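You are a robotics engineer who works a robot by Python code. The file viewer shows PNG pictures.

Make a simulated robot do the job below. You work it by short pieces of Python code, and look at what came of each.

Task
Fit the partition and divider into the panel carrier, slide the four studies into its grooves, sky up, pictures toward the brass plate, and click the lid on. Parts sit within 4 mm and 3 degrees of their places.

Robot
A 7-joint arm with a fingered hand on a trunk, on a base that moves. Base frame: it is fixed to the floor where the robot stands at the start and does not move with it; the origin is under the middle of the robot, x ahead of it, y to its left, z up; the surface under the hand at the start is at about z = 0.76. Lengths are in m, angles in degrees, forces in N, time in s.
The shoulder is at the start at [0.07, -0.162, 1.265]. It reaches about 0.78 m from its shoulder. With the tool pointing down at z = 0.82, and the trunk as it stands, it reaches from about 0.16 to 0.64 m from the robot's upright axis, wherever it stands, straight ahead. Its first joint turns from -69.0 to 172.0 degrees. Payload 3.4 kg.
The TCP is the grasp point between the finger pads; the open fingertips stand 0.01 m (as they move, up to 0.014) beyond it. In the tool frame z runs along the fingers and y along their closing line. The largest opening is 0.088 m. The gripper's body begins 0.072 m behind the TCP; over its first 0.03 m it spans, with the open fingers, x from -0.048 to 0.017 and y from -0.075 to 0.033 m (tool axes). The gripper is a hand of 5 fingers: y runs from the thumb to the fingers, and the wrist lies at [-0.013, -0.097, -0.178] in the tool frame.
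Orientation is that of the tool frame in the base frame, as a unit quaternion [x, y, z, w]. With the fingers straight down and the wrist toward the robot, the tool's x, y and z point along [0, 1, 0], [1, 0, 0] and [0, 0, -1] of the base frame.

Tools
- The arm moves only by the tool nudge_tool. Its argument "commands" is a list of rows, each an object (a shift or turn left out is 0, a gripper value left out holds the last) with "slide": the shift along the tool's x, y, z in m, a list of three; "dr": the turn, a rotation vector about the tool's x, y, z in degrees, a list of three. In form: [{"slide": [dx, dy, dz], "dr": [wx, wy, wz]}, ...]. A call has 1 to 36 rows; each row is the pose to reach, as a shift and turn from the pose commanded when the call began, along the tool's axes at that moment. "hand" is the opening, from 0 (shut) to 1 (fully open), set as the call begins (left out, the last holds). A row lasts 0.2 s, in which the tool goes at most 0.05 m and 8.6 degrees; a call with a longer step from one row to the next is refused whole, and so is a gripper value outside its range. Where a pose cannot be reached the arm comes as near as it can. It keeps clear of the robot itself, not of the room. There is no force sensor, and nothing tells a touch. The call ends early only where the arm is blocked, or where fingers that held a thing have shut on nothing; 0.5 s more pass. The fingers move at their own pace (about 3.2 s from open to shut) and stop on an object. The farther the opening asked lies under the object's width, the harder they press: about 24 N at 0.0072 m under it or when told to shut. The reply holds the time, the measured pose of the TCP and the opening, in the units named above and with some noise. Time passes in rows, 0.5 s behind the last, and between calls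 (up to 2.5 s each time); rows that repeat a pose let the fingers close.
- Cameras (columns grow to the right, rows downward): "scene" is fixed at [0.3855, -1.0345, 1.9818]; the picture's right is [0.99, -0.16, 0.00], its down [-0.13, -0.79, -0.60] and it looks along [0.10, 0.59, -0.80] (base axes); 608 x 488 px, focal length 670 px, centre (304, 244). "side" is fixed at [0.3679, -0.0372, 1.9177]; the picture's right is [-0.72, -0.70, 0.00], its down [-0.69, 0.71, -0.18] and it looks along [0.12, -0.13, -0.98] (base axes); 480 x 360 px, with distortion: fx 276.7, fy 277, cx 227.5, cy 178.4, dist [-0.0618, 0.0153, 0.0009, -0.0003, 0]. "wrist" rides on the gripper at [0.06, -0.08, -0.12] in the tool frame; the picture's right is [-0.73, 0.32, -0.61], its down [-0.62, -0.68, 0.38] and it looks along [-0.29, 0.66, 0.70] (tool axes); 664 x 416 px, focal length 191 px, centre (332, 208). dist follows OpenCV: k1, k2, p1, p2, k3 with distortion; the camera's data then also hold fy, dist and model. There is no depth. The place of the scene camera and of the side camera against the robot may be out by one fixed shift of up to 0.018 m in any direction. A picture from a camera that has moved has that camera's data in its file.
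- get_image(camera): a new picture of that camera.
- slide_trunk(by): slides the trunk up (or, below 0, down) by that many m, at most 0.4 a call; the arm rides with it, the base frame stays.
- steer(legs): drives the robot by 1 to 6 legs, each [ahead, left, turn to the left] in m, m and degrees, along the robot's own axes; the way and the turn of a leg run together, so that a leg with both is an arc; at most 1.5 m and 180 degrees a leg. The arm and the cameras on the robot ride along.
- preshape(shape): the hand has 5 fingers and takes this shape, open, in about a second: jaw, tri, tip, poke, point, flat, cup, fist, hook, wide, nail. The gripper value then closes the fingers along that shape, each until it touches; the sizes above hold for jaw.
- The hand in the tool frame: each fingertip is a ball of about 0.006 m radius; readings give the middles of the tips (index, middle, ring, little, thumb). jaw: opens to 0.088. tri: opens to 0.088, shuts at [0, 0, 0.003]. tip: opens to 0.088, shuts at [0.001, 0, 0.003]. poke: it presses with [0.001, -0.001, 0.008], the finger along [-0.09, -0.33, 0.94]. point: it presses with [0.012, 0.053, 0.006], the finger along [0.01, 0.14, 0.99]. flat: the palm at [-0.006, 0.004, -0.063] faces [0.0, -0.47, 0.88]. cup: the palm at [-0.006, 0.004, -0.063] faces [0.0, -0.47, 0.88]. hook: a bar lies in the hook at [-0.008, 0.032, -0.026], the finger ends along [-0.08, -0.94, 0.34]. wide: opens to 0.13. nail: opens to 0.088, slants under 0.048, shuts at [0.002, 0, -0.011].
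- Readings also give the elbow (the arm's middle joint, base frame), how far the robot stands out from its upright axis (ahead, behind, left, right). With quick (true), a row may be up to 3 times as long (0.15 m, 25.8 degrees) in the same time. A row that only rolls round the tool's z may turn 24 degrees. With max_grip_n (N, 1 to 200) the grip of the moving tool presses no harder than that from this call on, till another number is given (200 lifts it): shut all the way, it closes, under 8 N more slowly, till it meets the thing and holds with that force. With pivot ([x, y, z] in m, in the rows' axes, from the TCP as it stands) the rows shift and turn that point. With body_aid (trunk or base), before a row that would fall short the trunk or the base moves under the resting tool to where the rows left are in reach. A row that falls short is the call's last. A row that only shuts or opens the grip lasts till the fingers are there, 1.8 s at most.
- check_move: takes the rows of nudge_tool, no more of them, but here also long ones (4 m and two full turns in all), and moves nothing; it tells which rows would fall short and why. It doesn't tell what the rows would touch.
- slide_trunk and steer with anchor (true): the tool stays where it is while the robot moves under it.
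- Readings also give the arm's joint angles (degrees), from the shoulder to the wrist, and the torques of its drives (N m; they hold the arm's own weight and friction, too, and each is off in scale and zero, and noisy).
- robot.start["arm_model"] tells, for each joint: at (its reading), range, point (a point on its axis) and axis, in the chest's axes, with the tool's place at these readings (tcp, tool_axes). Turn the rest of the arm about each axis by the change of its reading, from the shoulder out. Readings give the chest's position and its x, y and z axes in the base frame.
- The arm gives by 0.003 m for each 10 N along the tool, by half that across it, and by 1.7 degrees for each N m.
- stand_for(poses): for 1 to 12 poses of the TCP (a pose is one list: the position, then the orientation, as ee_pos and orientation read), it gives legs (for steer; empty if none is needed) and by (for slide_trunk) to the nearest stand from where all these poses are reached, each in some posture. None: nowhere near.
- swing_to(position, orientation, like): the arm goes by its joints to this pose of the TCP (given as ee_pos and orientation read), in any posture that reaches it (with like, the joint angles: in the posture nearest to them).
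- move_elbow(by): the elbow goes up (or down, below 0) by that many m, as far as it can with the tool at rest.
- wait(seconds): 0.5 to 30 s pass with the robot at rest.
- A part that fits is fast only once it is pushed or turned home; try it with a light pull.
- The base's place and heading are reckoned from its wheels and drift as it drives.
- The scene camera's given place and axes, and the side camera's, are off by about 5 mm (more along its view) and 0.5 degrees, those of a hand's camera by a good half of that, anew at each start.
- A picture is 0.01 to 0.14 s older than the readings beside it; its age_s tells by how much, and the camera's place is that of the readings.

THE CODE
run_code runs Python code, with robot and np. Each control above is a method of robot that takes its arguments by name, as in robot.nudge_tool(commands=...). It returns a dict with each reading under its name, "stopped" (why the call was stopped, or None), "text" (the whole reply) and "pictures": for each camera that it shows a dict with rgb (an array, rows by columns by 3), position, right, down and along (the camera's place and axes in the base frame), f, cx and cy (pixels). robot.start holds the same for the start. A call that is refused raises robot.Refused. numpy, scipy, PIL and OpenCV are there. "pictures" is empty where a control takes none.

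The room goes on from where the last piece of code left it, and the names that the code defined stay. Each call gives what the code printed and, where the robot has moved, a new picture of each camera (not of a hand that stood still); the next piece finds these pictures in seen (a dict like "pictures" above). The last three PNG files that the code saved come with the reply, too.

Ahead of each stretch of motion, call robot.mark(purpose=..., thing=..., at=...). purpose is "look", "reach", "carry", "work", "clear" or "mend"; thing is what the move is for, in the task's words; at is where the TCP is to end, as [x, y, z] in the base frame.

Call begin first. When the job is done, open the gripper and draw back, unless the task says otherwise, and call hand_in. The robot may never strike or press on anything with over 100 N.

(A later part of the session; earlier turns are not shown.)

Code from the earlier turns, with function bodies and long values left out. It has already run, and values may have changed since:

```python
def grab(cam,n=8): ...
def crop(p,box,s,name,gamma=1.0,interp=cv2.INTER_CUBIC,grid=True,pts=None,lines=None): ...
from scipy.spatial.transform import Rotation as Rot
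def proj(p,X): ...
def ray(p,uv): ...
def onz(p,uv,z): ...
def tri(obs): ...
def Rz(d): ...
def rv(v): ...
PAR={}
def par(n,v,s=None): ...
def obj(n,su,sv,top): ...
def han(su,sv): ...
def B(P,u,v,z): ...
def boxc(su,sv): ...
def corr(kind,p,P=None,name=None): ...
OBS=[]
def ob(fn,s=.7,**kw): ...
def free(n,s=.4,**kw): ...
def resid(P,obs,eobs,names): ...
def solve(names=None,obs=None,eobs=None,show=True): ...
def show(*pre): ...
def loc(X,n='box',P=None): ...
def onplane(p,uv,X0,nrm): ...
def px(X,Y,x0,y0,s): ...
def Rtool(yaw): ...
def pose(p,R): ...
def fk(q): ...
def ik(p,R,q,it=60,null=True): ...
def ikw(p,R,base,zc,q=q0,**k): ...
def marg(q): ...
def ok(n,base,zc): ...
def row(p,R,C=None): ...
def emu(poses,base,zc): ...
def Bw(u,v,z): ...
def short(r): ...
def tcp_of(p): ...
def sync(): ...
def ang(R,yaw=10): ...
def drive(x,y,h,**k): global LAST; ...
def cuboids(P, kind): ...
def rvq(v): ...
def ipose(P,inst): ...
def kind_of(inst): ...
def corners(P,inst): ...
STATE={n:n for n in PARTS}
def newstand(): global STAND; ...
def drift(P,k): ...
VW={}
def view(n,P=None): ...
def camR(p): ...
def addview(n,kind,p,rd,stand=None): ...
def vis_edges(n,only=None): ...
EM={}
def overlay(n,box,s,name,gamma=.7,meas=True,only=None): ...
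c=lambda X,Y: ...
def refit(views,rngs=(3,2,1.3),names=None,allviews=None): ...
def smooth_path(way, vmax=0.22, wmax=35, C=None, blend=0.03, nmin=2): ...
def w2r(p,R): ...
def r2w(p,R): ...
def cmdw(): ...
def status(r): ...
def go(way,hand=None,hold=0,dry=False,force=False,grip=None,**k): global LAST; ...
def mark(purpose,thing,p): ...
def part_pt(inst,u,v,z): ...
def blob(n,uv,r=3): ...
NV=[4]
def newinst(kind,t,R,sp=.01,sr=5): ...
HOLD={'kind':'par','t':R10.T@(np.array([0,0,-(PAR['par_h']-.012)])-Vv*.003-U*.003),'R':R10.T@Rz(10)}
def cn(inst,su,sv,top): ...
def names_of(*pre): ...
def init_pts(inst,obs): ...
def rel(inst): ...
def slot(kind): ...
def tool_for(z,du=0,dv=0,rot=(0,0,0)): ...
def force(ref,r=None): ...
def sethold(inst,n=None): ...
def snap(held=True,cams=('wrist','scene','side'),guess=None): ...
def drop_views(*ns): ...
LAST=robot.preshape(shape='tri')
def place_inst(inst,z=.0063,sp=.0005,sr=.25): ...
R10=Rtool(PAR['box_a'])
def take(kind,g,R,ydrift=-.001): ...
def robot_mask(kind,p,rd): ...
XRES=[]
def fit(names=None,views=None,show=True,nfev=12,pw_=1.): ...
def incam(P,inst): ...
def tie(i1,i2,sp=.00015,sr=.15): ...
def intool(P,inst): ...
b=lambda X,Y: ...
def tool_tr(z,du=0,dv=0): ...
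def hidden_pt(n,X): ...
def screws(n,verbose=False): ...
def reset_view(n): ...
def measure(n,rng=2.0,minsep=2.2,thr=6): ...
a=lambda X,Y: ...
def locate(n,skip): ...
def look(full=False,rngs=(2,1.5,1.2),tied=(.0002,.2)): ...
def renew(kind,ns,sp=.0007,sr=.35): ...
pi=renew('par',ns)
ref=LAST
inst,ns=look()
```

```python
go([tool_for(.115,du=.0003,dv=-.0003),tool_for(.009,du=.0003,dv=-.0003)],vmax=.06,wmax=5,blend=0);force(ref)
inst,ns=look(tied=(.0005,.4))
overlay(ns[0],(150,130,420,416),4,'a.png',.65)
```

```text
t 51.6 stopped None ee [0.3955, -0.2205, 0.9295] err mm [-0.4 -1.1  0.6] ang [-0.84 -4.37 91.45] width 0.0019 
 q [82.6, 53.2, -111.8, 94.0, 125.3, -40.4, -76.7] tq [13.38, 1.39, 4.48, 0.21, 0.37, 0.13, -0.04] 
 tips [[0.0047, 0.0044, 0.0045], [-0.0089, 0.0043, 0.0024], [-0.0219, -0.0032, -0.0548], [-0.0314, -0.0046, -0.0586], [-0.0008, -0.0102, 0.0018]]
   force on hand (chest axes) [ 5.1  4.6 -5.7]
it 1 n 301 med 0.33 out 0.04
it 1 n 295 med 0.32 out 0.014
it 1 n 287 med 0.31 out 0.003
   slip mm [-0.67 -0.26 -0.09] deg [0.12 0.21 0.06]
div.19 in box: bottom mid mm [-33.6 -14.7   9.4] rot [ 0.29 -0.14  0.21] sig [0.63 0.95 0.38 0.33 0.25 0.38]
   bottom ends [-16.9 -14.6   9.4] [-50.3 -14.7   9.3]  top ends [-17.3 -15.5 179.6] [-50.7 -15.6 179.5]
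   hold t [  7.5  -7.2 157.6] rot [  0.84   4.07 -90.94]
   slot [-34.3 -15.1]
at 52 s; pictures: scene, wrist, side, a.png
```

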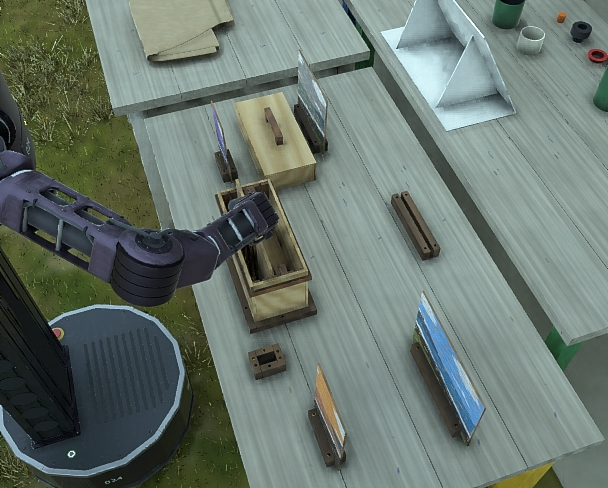

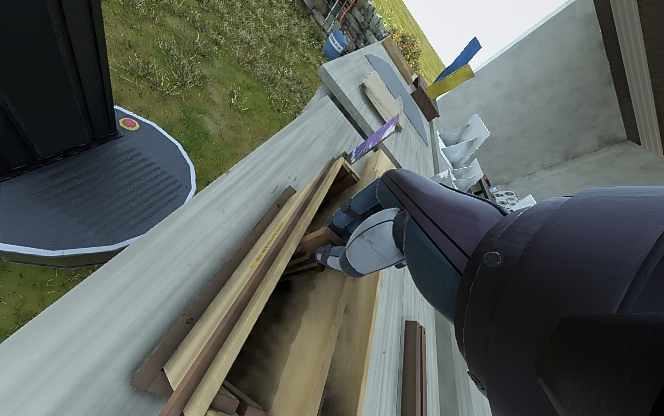

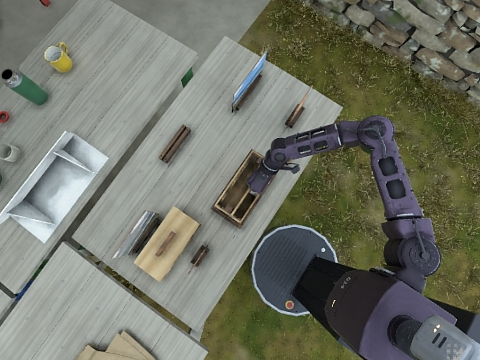

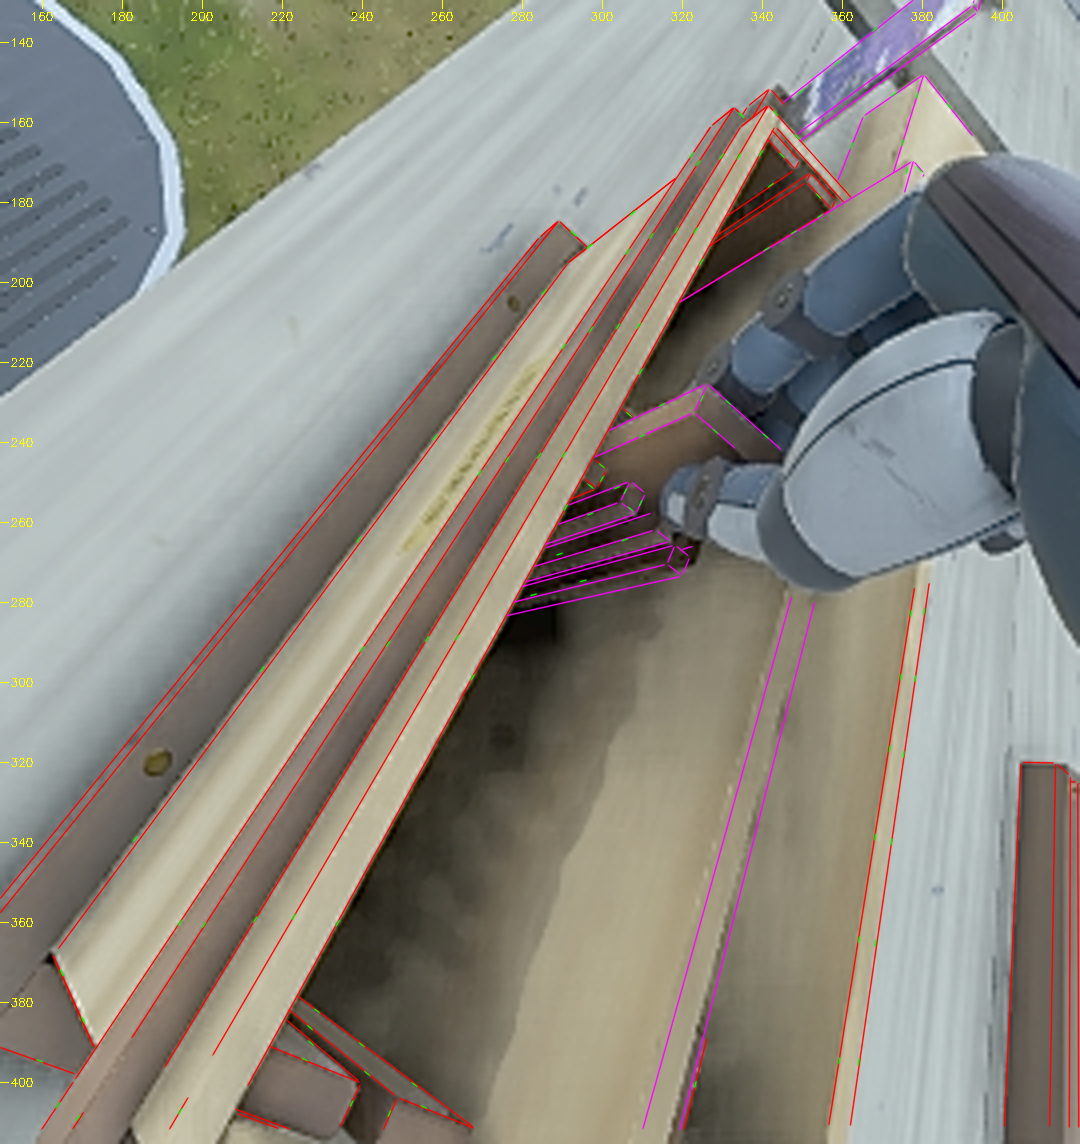

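```python
ref=LAST;p0,Rr=cmdw()
mark('work','divider',p0-[0,0,.005])
go([(p0-[0,0,.005],Rr)],vmax=.02);F=force(ref)
inst,ns=look(tied=(.001,.4))
assert F[2]>2 and PAR[inst+'_z']<.0095
mark('clear','divider',p0+[0,0,.06])
go(None,hand=.25);HOLD.clear()
place_inst(newinst('div',*ipose(PAR,inst)),PAR[inst+'_z'],.0007,.35)
go_=part_pt('ora',0,0,PAR['ora_h']-.010)
mark('reach','orange study',go_)
go([(p0+[0,0,.07],Rr),(go_+[-.01,.05,.07],R10),(go_+[0,0,.04],R10)],hand=.35,wmax=30)
_,ns=snap(False);locate(ns[0],None)
refit(ns,(2,1.3),names_of(STATE['div'],ns[0],'ora'),None)
rel(STATE['div']);show('ora_')
overlay(ns[0],(0,0,420,350),3,'a.png');overlay(ns[1],(205,160,340,340),6,'b.png')
```

```text
t 52.5 stopped None ee [0.3939, -0.2195, 0.9277] err mm [-2.  -0.1  3.8] ang [-0.84 -4.37 91.56] width 0.002 
 q [82.1, 53.0, -111.6, 93.7, 125.3, -40.3, -77.0] tq [10.48, 1.57, 3.09, -0.04, -0.08, 0.07, -0.06] 
 tips [[0.0047, 0.0044, 0.0045], [-0.0089, 0.0043, 0.0024], [-0.0219, -0.0032, -0.0548], [-0.0314, -0.0046, -0.0586], [-0.0008, -0.0102, 0.0018]]
   force on hand (chest axes) [ 0.  -0.2  6.3]
it 1 n 306 med 0.31 out 0.029
it 1 n 298 med 0.31 out 0.013
it 1 n 292 med 0.29 out 0.003
   slip mm [-0.29  0.06 -0.54] deg [0.06 0.03 0.03]
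div.20 in box: bottom mid mm [-33.4 -13.6   7.8] rot [ 0.35 -0.19  0.25] sig [0.75 1.03 0.67 0.34 0.28 0.39]
   bottom ends [-16.7 -13.5   7.8] [-50.1 -13.7   7.7]  top ends [-17.3 -14.6 178. ] [-50.7 -14.7 177.9]
   hold t [  7.   -6.  154.3] rot [  0.85   3.98 -90.91]
   slot [-34.3 -15.1]
t 53.9 stopped None ee [0.3939, -0.2195, 0.9243] err mm [-2.  -0.1  0.4] ang [-0.84 -4.37 91.56] width 0.0227 
 q [81.7, 52.9, -111.6, 93.5, 125.3, -40.1, -77.2] tq [13.52, 1.19, 4.28, 0.18, 0.33, 0.11, 0.03] 
 tips [[0.0074, 0.0173, 0.0021], [-0.0083, 0.0171, 0.0027], [-0.0217, -0.005, -0.0478], [-0.031, -0.0067, -0.0532], [0.0005, -0.0171, 0.0022]]
t 58.5 stopped None ee [0.5056, -0.5915, 0.9789] err mm [ 1.1 -0.8  1.2] ang [ 0.32 -0.03  0.46] width 0.0299 
 q [90.9, 74.8, -117.4, 61.2, 122.7, -32.7, -29.7] tq [10.06, 0.01, 3.99, -1.01, 0.05, 0.53, 0.05] 
 tips [[0.0068, 0.0206, 0.0041], [-0.0087, 0.0206, 0.0029], [-0.021, -0.006, -0.0469], [-0.0314, -0.0071, -0.0516], [0.0002, -0.0223, 0.0023]]
it 1 n 4944 med 0.32 out 0.01
it 1 n 4945 med 0.32 out 0.01
div.21 in box: bottom mid mm [-34.2 -14.7   8.1] rot [-0.03  0.05  0.01] sig [0.54 0.52 0.6  0.1  0.25 0.35]
   bottom ends [-17.5 -14.7   8.1] [-50.9 -14.7   8.1]  top ends [-17.3 -14.6 178.3] [-50.8 -14.6 178.3]
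ora_x=0.4978(0.0002) ora_y=-0.5966(0.0003) ora_a=9.7606(0.1111) ora_w=0.1287(0.0006) ora_h=0.1889(0.0005) ora_t=0.0037(0.0001) ora_rv=1.4668(0.0717)
at 59 s; pictures: scene, wrist, side, a.png, b.png
```

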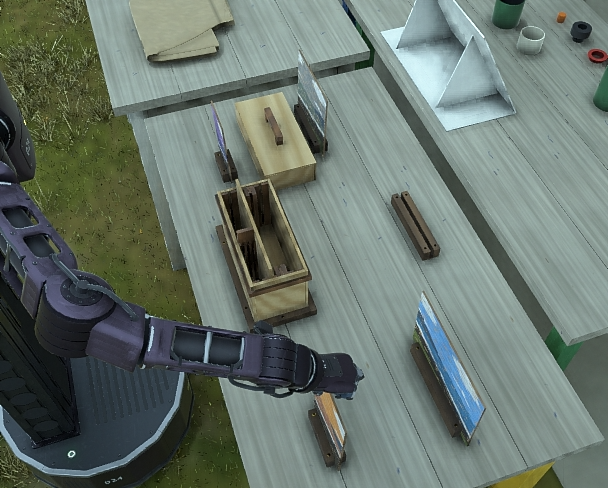

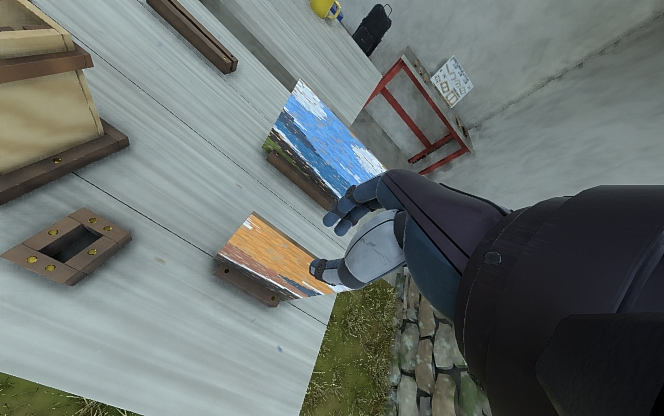

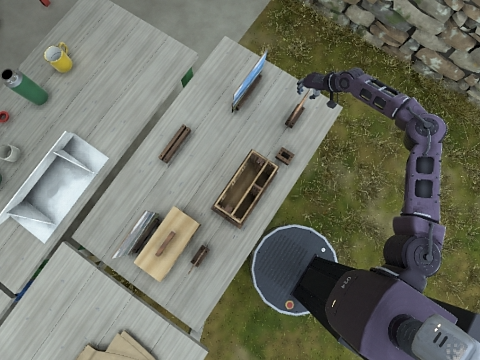

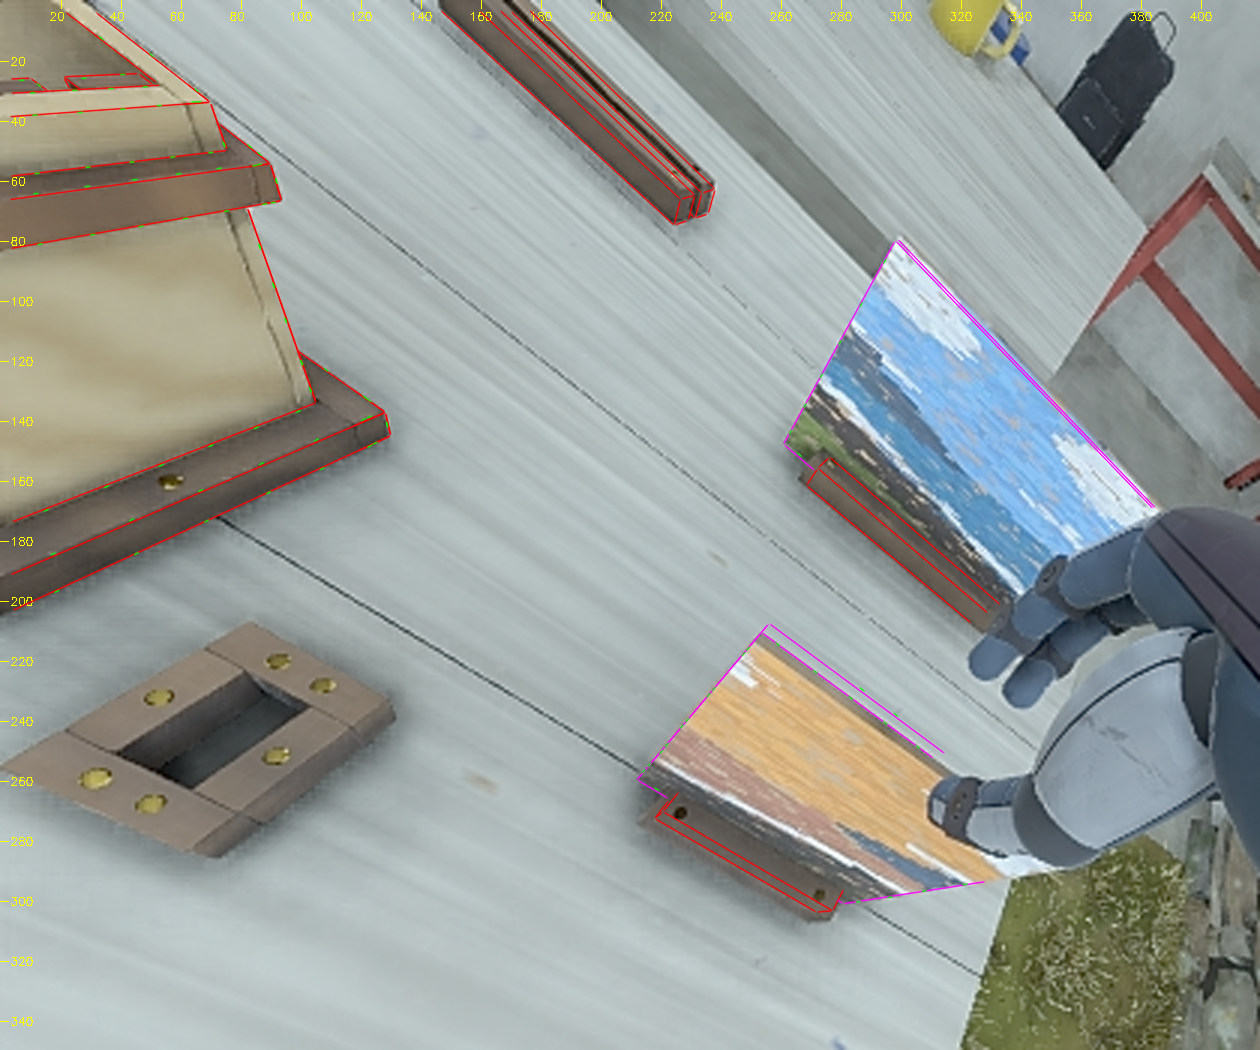

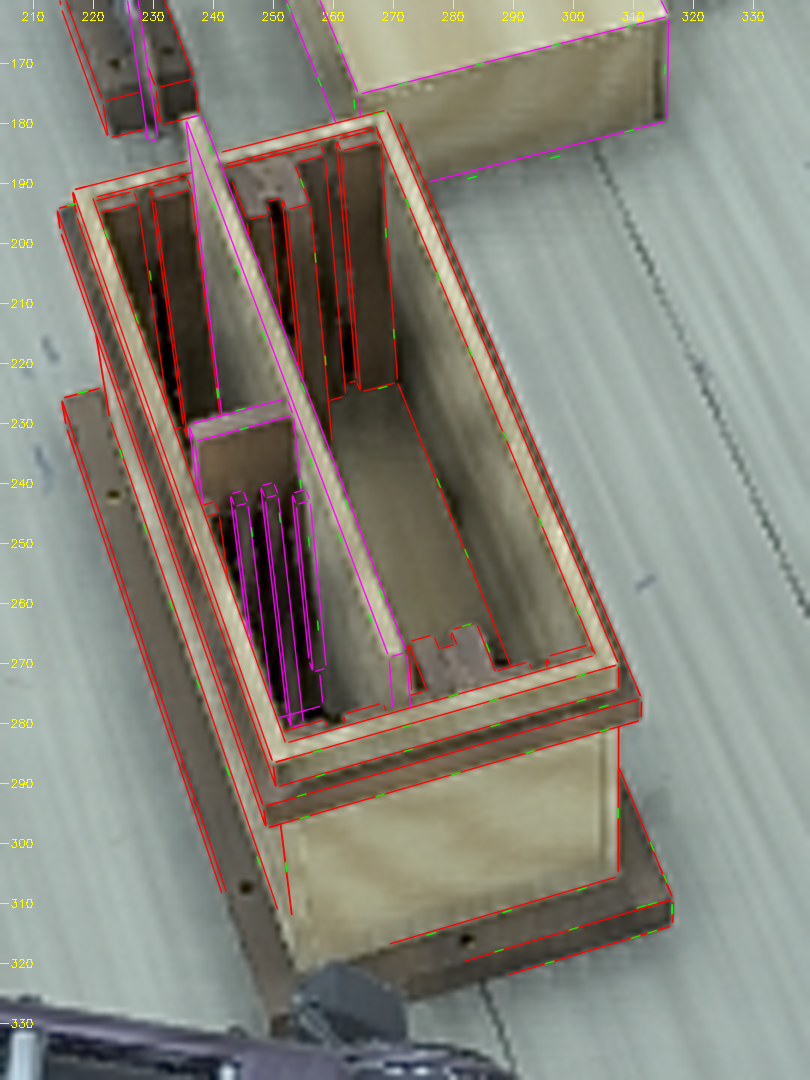

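```python
crop(VW['w21']['p'],(200,195,350,315),8,'a.png',.8);crop(VW['w21']['p'],(250,70,395,215),7,'b.png',.8)
```

```text
at 59 s; pictures: a.png, b.png
```

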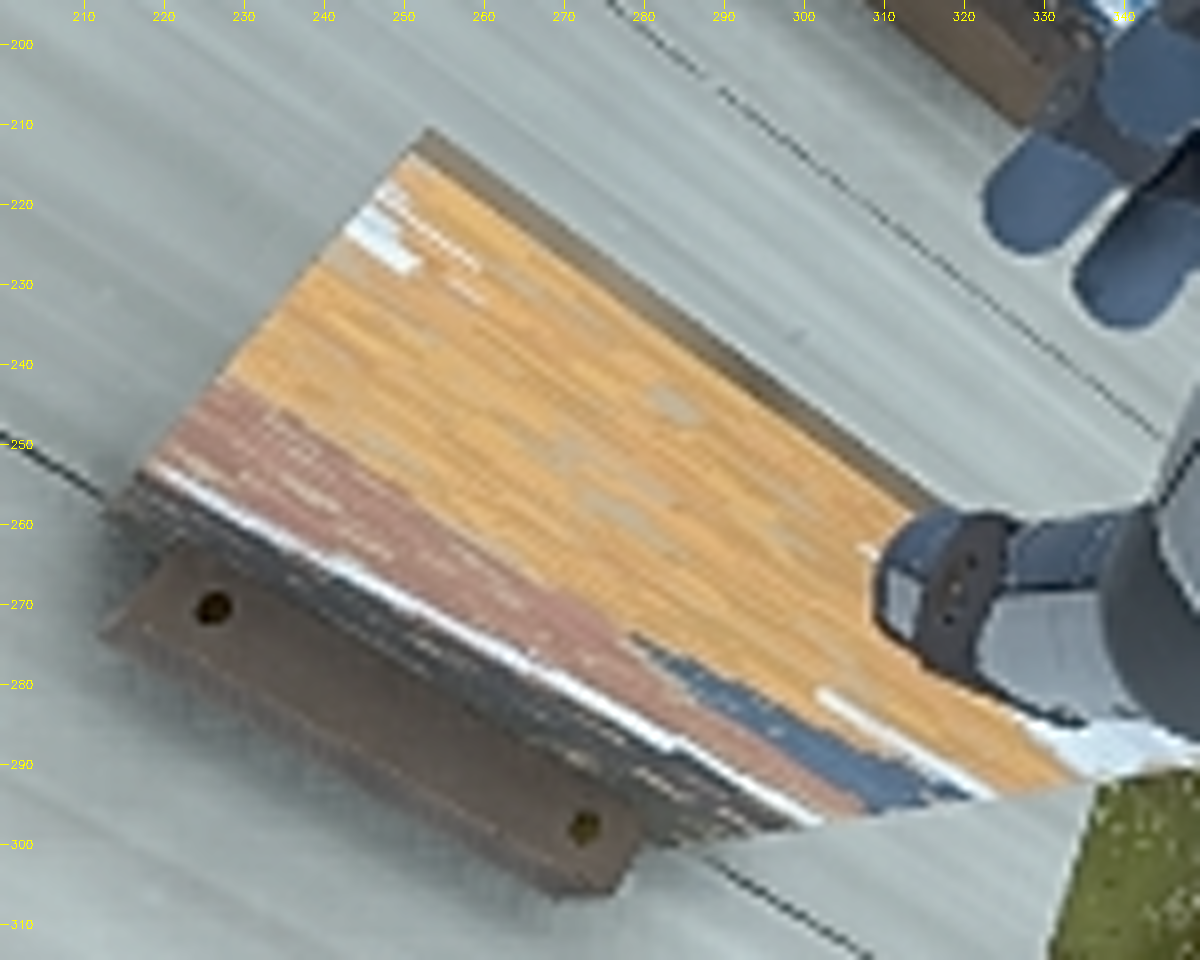

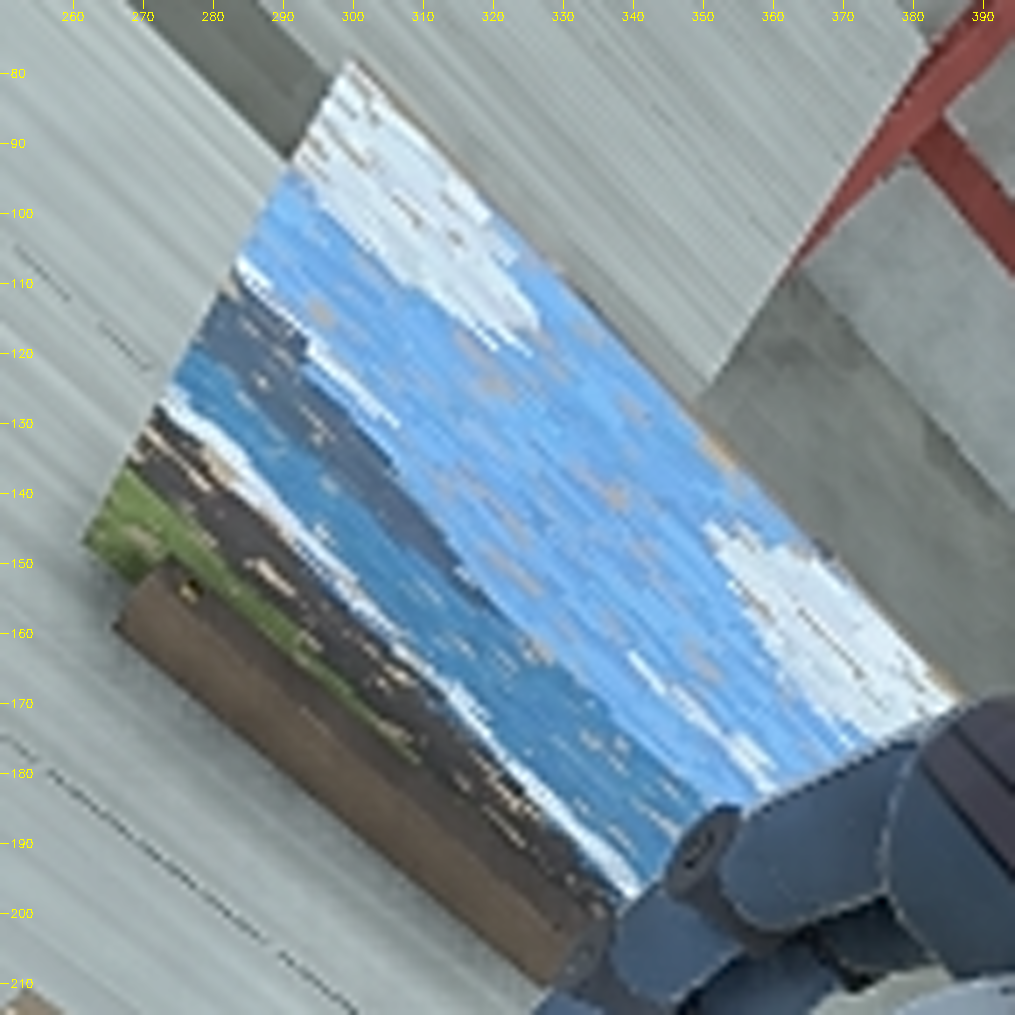

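```python
a=lambda X,Y:px(X,Y,200,195,8);b=lambda X,Y:px(X,Y,250,70,7)
# earlier corner picks ignored the lean of the panels: give them the leaning model
def relink(o):
    fn=o[1]
    if fn.__qualname__.startswith('obj.'):
        c=dict(zip(fn.__code__.co_freevars,[x.cell_contents for x in fn.__closure__]));return (o[0],cn(c['n'],c['su'],c['sv'],c['top']),o[2],o[3])
    return o
OBS[:]=[relink(o) for o in OBS]
ob(cn('ora',1,1,1),.4,w21=a(429,125));ob(cn('ora',-1,1,1),.4,w21=a(408,151));ob(cn('ora',-1,1,0),.7,w21=a(103,510))
ob(cn('blue',-1,1,1),.4,w21=b(346,62));ob(cn('blue',-1,1,0),.6,w21=b(80,543))
STUD=['ora','blue','grey','pur']
XRES.append(([],lambda P:np.array([(P[n+'_h']-P['ora_h'])/.001 for n in STUD[1:]]+[(P[n+'_t']-P['ora_t'])/.0001 for n in STUD[1:]])))
drop_views('sc15','sd15','sc16','sd16','w16','sd17','w18','sc18','sd18','w20','sc20','sd20','sc19','sd19','w7','sd14','sd5','sd8')
for n in EM: EM[n]=[r for r in EM[n] if r[0] not in STUD]
fit(names_of(*STUD));show(*[s+'_' for s in STUD])
allv=[n for n in VW if n!='tool'];refit(allv,(1.5,1.2))
show(*[s+'_' for s in STUD],'st2','w21','wrist','zt','box')
overlay('w21',(200,195,350,315),8,'a.png');overlay('sc',(295,350,365,480),8,'b.png');overlay('w4',(0,0,230,220),5,'c.png')
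```

```text
it 2 n 3204 med 0.32 out 0.003
ora_x=0.4996(0.0007) ora_y=-0.5963(0.0005) ora_a=9.4504(0.4230) ora_w=0.1291(0.0009) ora_h=0.1803(0.0008) ora_t=0.0039(0.0003) ora_rv=1.0917(0.2645)
blue_x=0.7313(0.0009) blue_y=-0.5351(0.0005) blue_a=9.8279(0.2973) blue_w=0.2381(0.0009) blue_h=0.1800(0.0007) blue_t=0.0039(0.0003) blue_rv=-1.5971(0.3642)
grey_x=0.6016(0.0014) grey_y=0.2126(0.0012) grey_a=9.4253(0.5353) grey_w=0.2017(0.0021) grey_h=0.1802(0.0011) grey_t=0.0039(0.0003) grey_rv=0.6181(0.4840)
pur_x=0.3725(0.0010) pur_y=0.1115(0.0011) pur_a=10.5361(0.8001) pur_w=0.0990(0.0018) pur_h=0.1803(0.0009) pur_t=0.0039(0.0003) pur_rv=-1.0420(0.2302)
it 2 n 3659 med 0.34 out 0.008
it 1 n 3636 med 0.33 out 0.003
ora_x=0.4984(0.0008) ora_y=-0.5977(0.0007) ora_a=9.9704(0.1235) ora_w=0.1297(0.0005) ora_h=0.1822(0.0005) ora_t=0.0038(0.0001) ora_rv=1.5877(0.0744)
blue_x=0.7321(0.0008) blue_y=-0.5364(0.0009) blue_a=10.0060(0.1195) blue_w=0.2397(0.0007) blue_h=0.1816(0.0006) blue_t=0.0038(0.0001) blue_rv=-2.0047(0.1049)
grey_x=0.5997(0.0011) grey_y=0.2118(0.0011) grey_a=9.6387(0.3431) grey_w=0.2003(0.0014) grey_h=0.1817(0.0010) grey_t=0.0038(0.0001) grey_rv=1.5516(0.1413)
pur_x=0.3741(0.0008) pur_y=0.1113(0.0008) pur_a=9.8536(0.1354) pur_w=0.0999(0.0006) pur_h=0.1819(0.0006) pur_t=0.0039(0.0001) pur_rv=-1.7561(0.0474)
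st2_x=0.0010(0.0006) st2_y=-0.0009(0.0009) st2_a=-0.4354(0.0988)
w21_dx=-0.0004(0.0005) w21_ex=0.0326(0.0596) w21_dy=0.0011(0.0005) w21_ey=-0.0335(0.0573) w21_dz=0.0005(0.0003) w21_ez=0.1004(0.0491)
wrist_tx=-0.0019(0.0005) wrist_rx=-0.3169(0.0561) wrist_ty=-0.0011(0.0004) wrist_ry=-0.0524(0.0465) wrist_tz=-0.0038(0.0007) wrist_rz=0.0493(0.0591)
zt=0.7608(0.0010)
box_x=0.4291(0.0004) box_y=-0.2041(0.0004) box_a=9.9591(0.0993) box_hu=0.0579(0.0001) box_hv=0.1269(0.0002) box_h=0.1483(0.0003)
at 59 s; pictures: a.png, b.png, c.png
```

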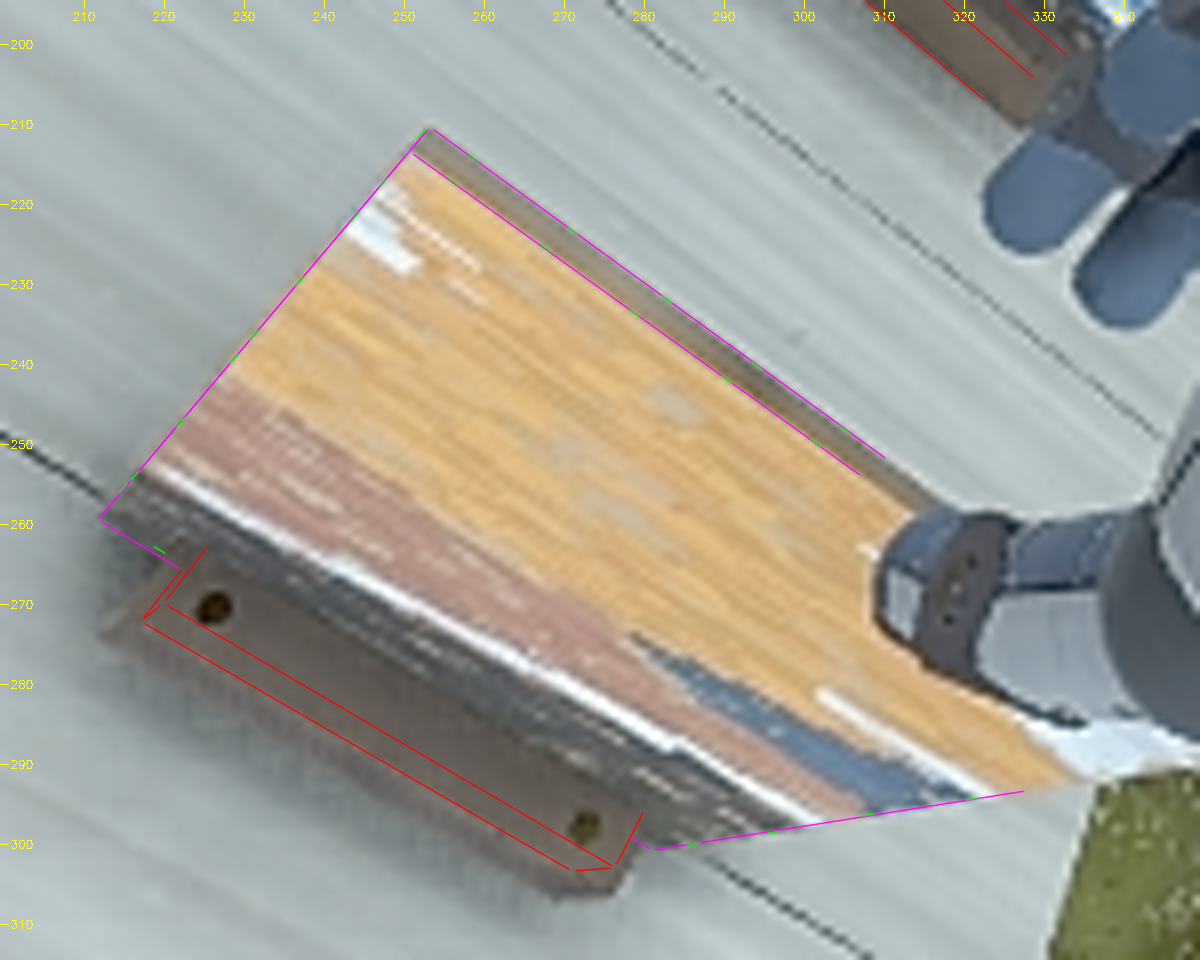

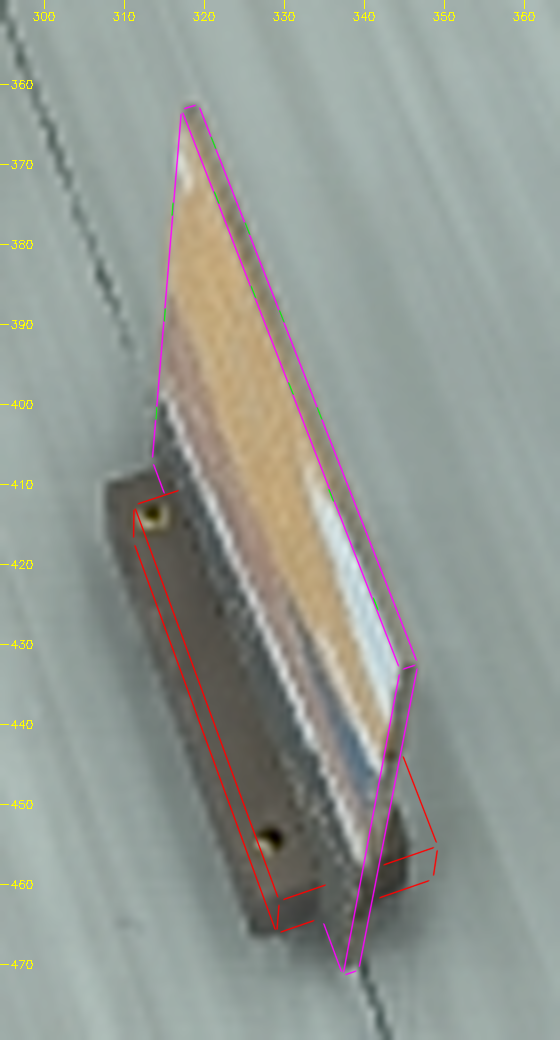

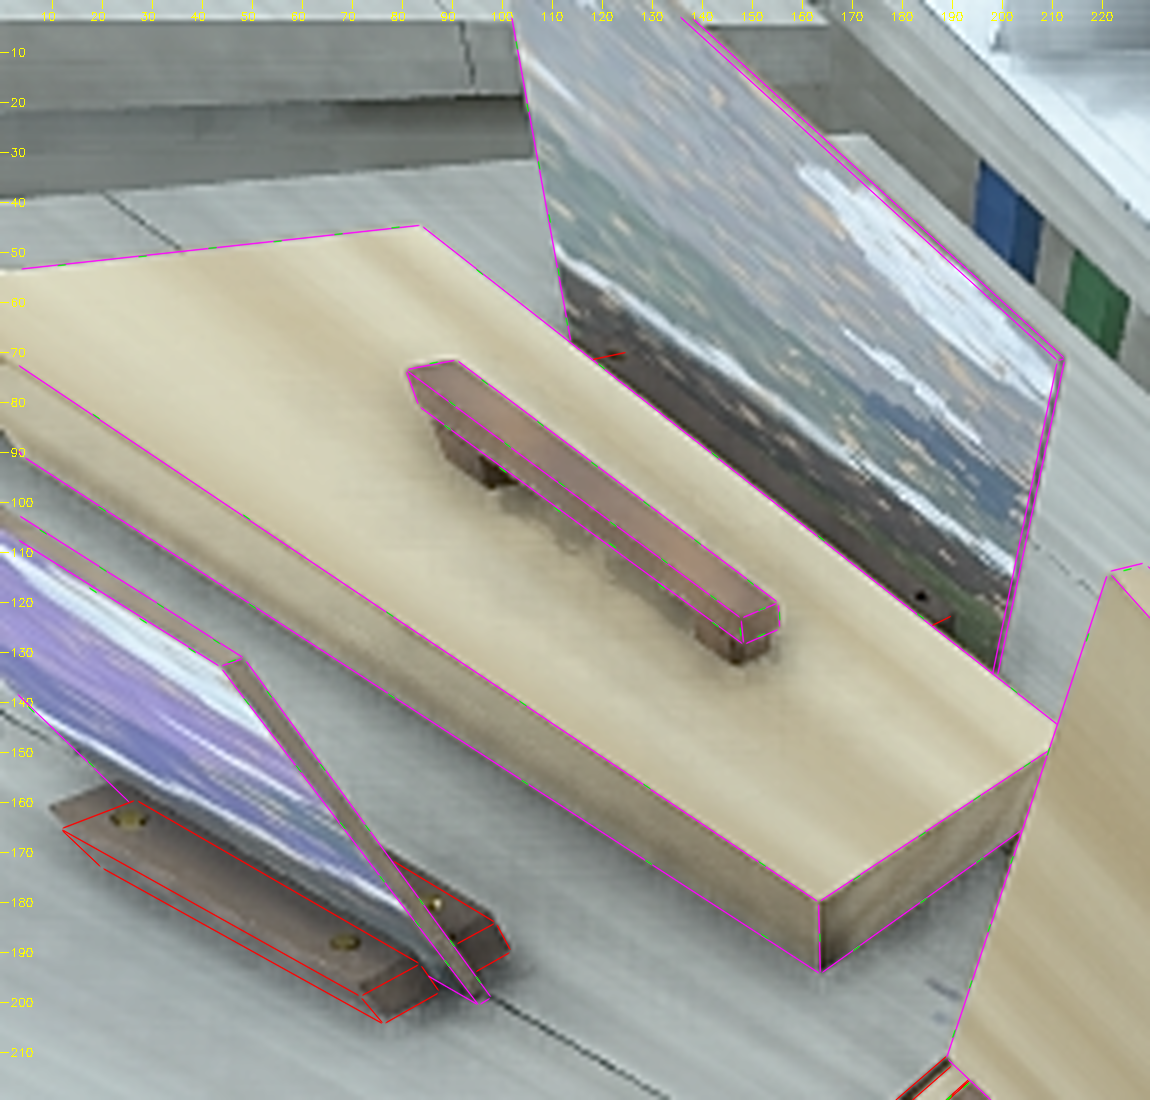

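```python
U=Rz(PAR['box_a'])[:,0];Vv=Rz(PAR['box_a'])[:,1];R10=Rtool(PAR['box_a'])
for n in STUD:
    par(n+'r_x',PAR[n+'_x'],.002);par(n+'r_y',PAR[n+'_y'],.002)
def grasp_pt(n,depth=.0085):
    g=part_pt(n,0,0,.05)+U*.001;g[2]=PAR['zt']+PAR[n+'_h']-depth;return g
g=grasp_pt('ora');take('ora',g,R10,0);hov=tool_for(.193,du=.002,dv=.002)
way=[(g+[0,0,.07],R10),(g+[-.03,.13,.2],R10),hov]
go([(g,R10)]+way,dry=True)
mark('reach','orange study',g)
go([(g,R10)],vmax=.1)
go(None,hand=0,grip=14,hold=1)
crop(grab('wrist',6),(200,160,420,340),5,'a.png',.7)
```

```text
NOT MOVED 17 every row is in reach
t 59.9 stopped None ee [0.5039, -0.5932, 0.9334] err mm [ 0.9 -1.2 -1. ] ang [ 0.23 -0.1   0.46] width 0.0299 
 q [79.3, 71.7, -112.5, 55.8, 132.4, -28.4, -38.8] tq [9.57, 1.92, 3.54, -1.7, 0.2, 0.27, 0.0] 
 tips [[0.0068, 0.0206, 0.0041], [-0.0087, 0.0206, 0.0029], [-0.021, -0.006, -0.0469], [-0.0314, -0.0071, -0.0516], [0.0002, -0.0223, 0.0023]]
t 62.8 stopped None ee [0.5043, -0.5929, 0.9337] err mm [ 1.3 -0.9 -0.7] ang [ 0.32 -0.03  0.46] width 0.0002 
 q [79.4, 71.7, -112.5, 55.9, 132.1, -28.4, -38.6] tq [10.67, 2.86, 3.84, -1.61, 0.19, 0.36, -0.01] 
 tips [[0.0047, 0.0031, 0.0042], [-0.007, 0.0037, 0.0018], [-0.0209, -0.0051, -0.0535], [-0.0315, -0.0054, -0.0586], [0.0006, -0.0081, 0.0021]]
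at 63 s; pictures: scene, wrist, side, a.png
```

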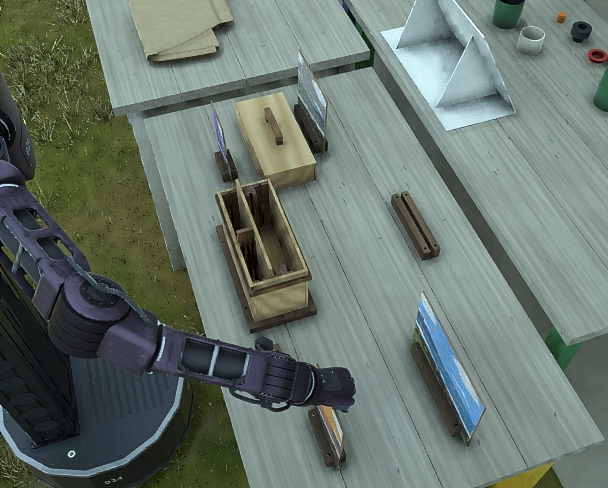

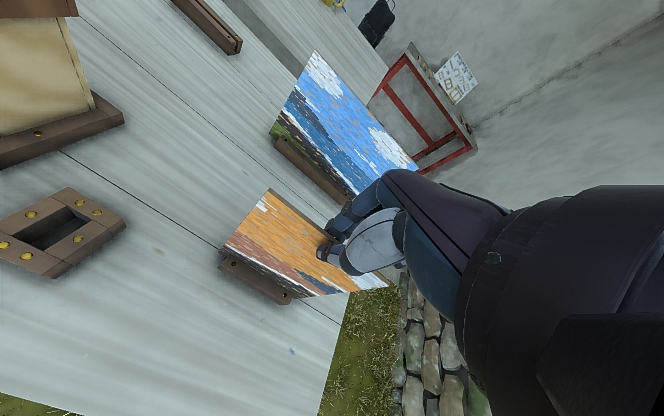

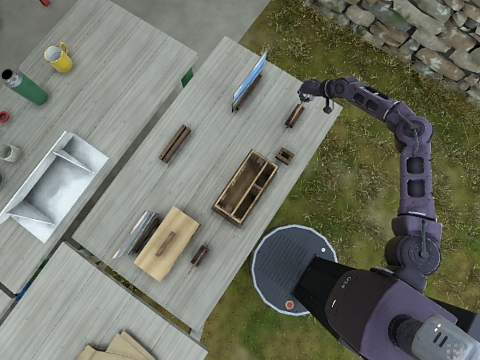

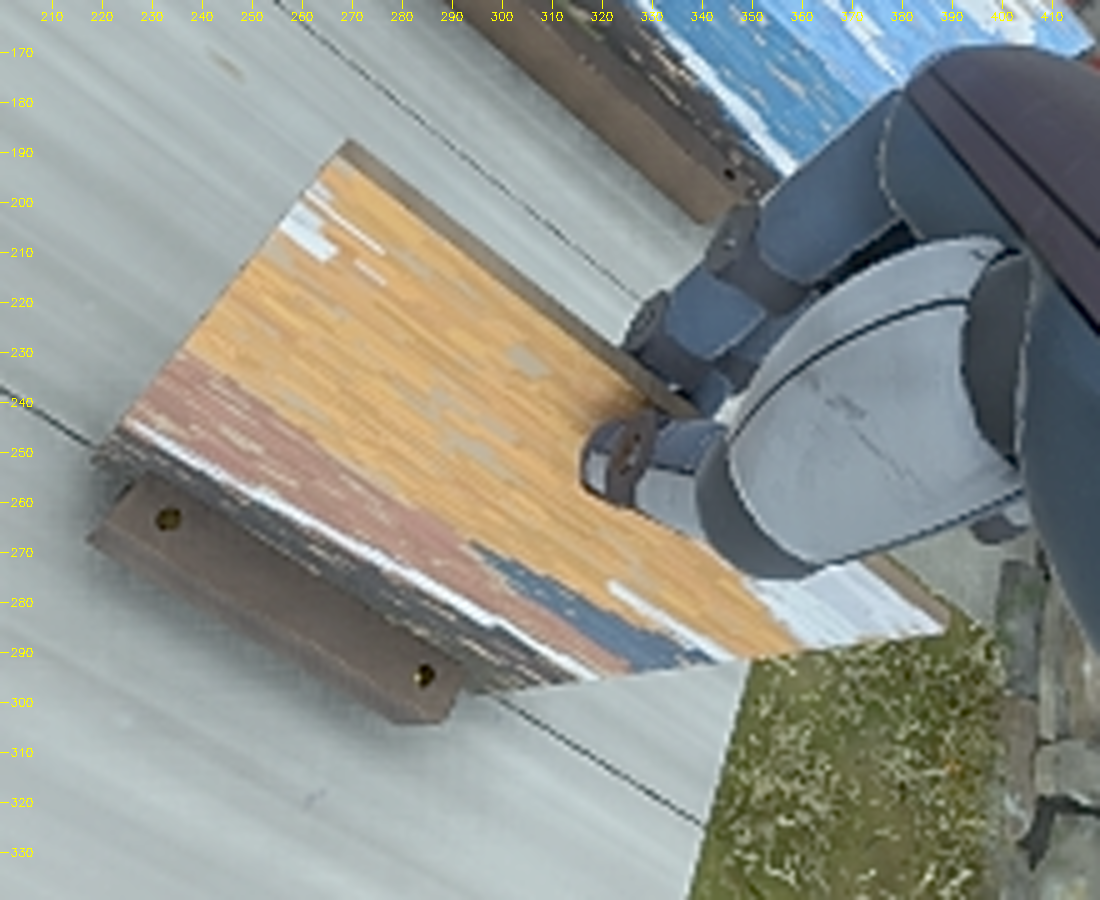

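```python
mark('carry','orange study',tool_for(.008)[0])
go(way,vmax=.17,blend=.03)
inst,ns=snap();locate(ns[0],inst)
crop(VW[ns[0]]['p'],(190,160,410,340),6,'a.png',.7);overlay(ns[1],(195,120,295,280),7,'b.png',only=[inst],meas=False);overlay(ns[0],(190,160,410,340),4,'c.png')
```

```text
t 68.1 stopped None ee [0.3908, -0.151, 1.1274] err mm [ 2.  -2.1 -0. ] ang [ 0.32 -0.03  0.46] width 0.0002 
 q [120.0, 39.4, -116.3, 127.5, 65.7, -69.5, 93.7] tq [12.87, -1.14, 4.32, -1.63, -0.57, -0.08, 0.05] 
 tips [[0.0103, 0.0024, 0.0032], [-0.0081, 0.0044, 0.0025], [-0.0206, -0.0037, -0.0548], [-0.0317, -0.0044, -0.0581], [0.0006, -0.0081, 0.0021]]
at 68 s; pictures: scene, wrist, side, a.png, b.png, c.png
```

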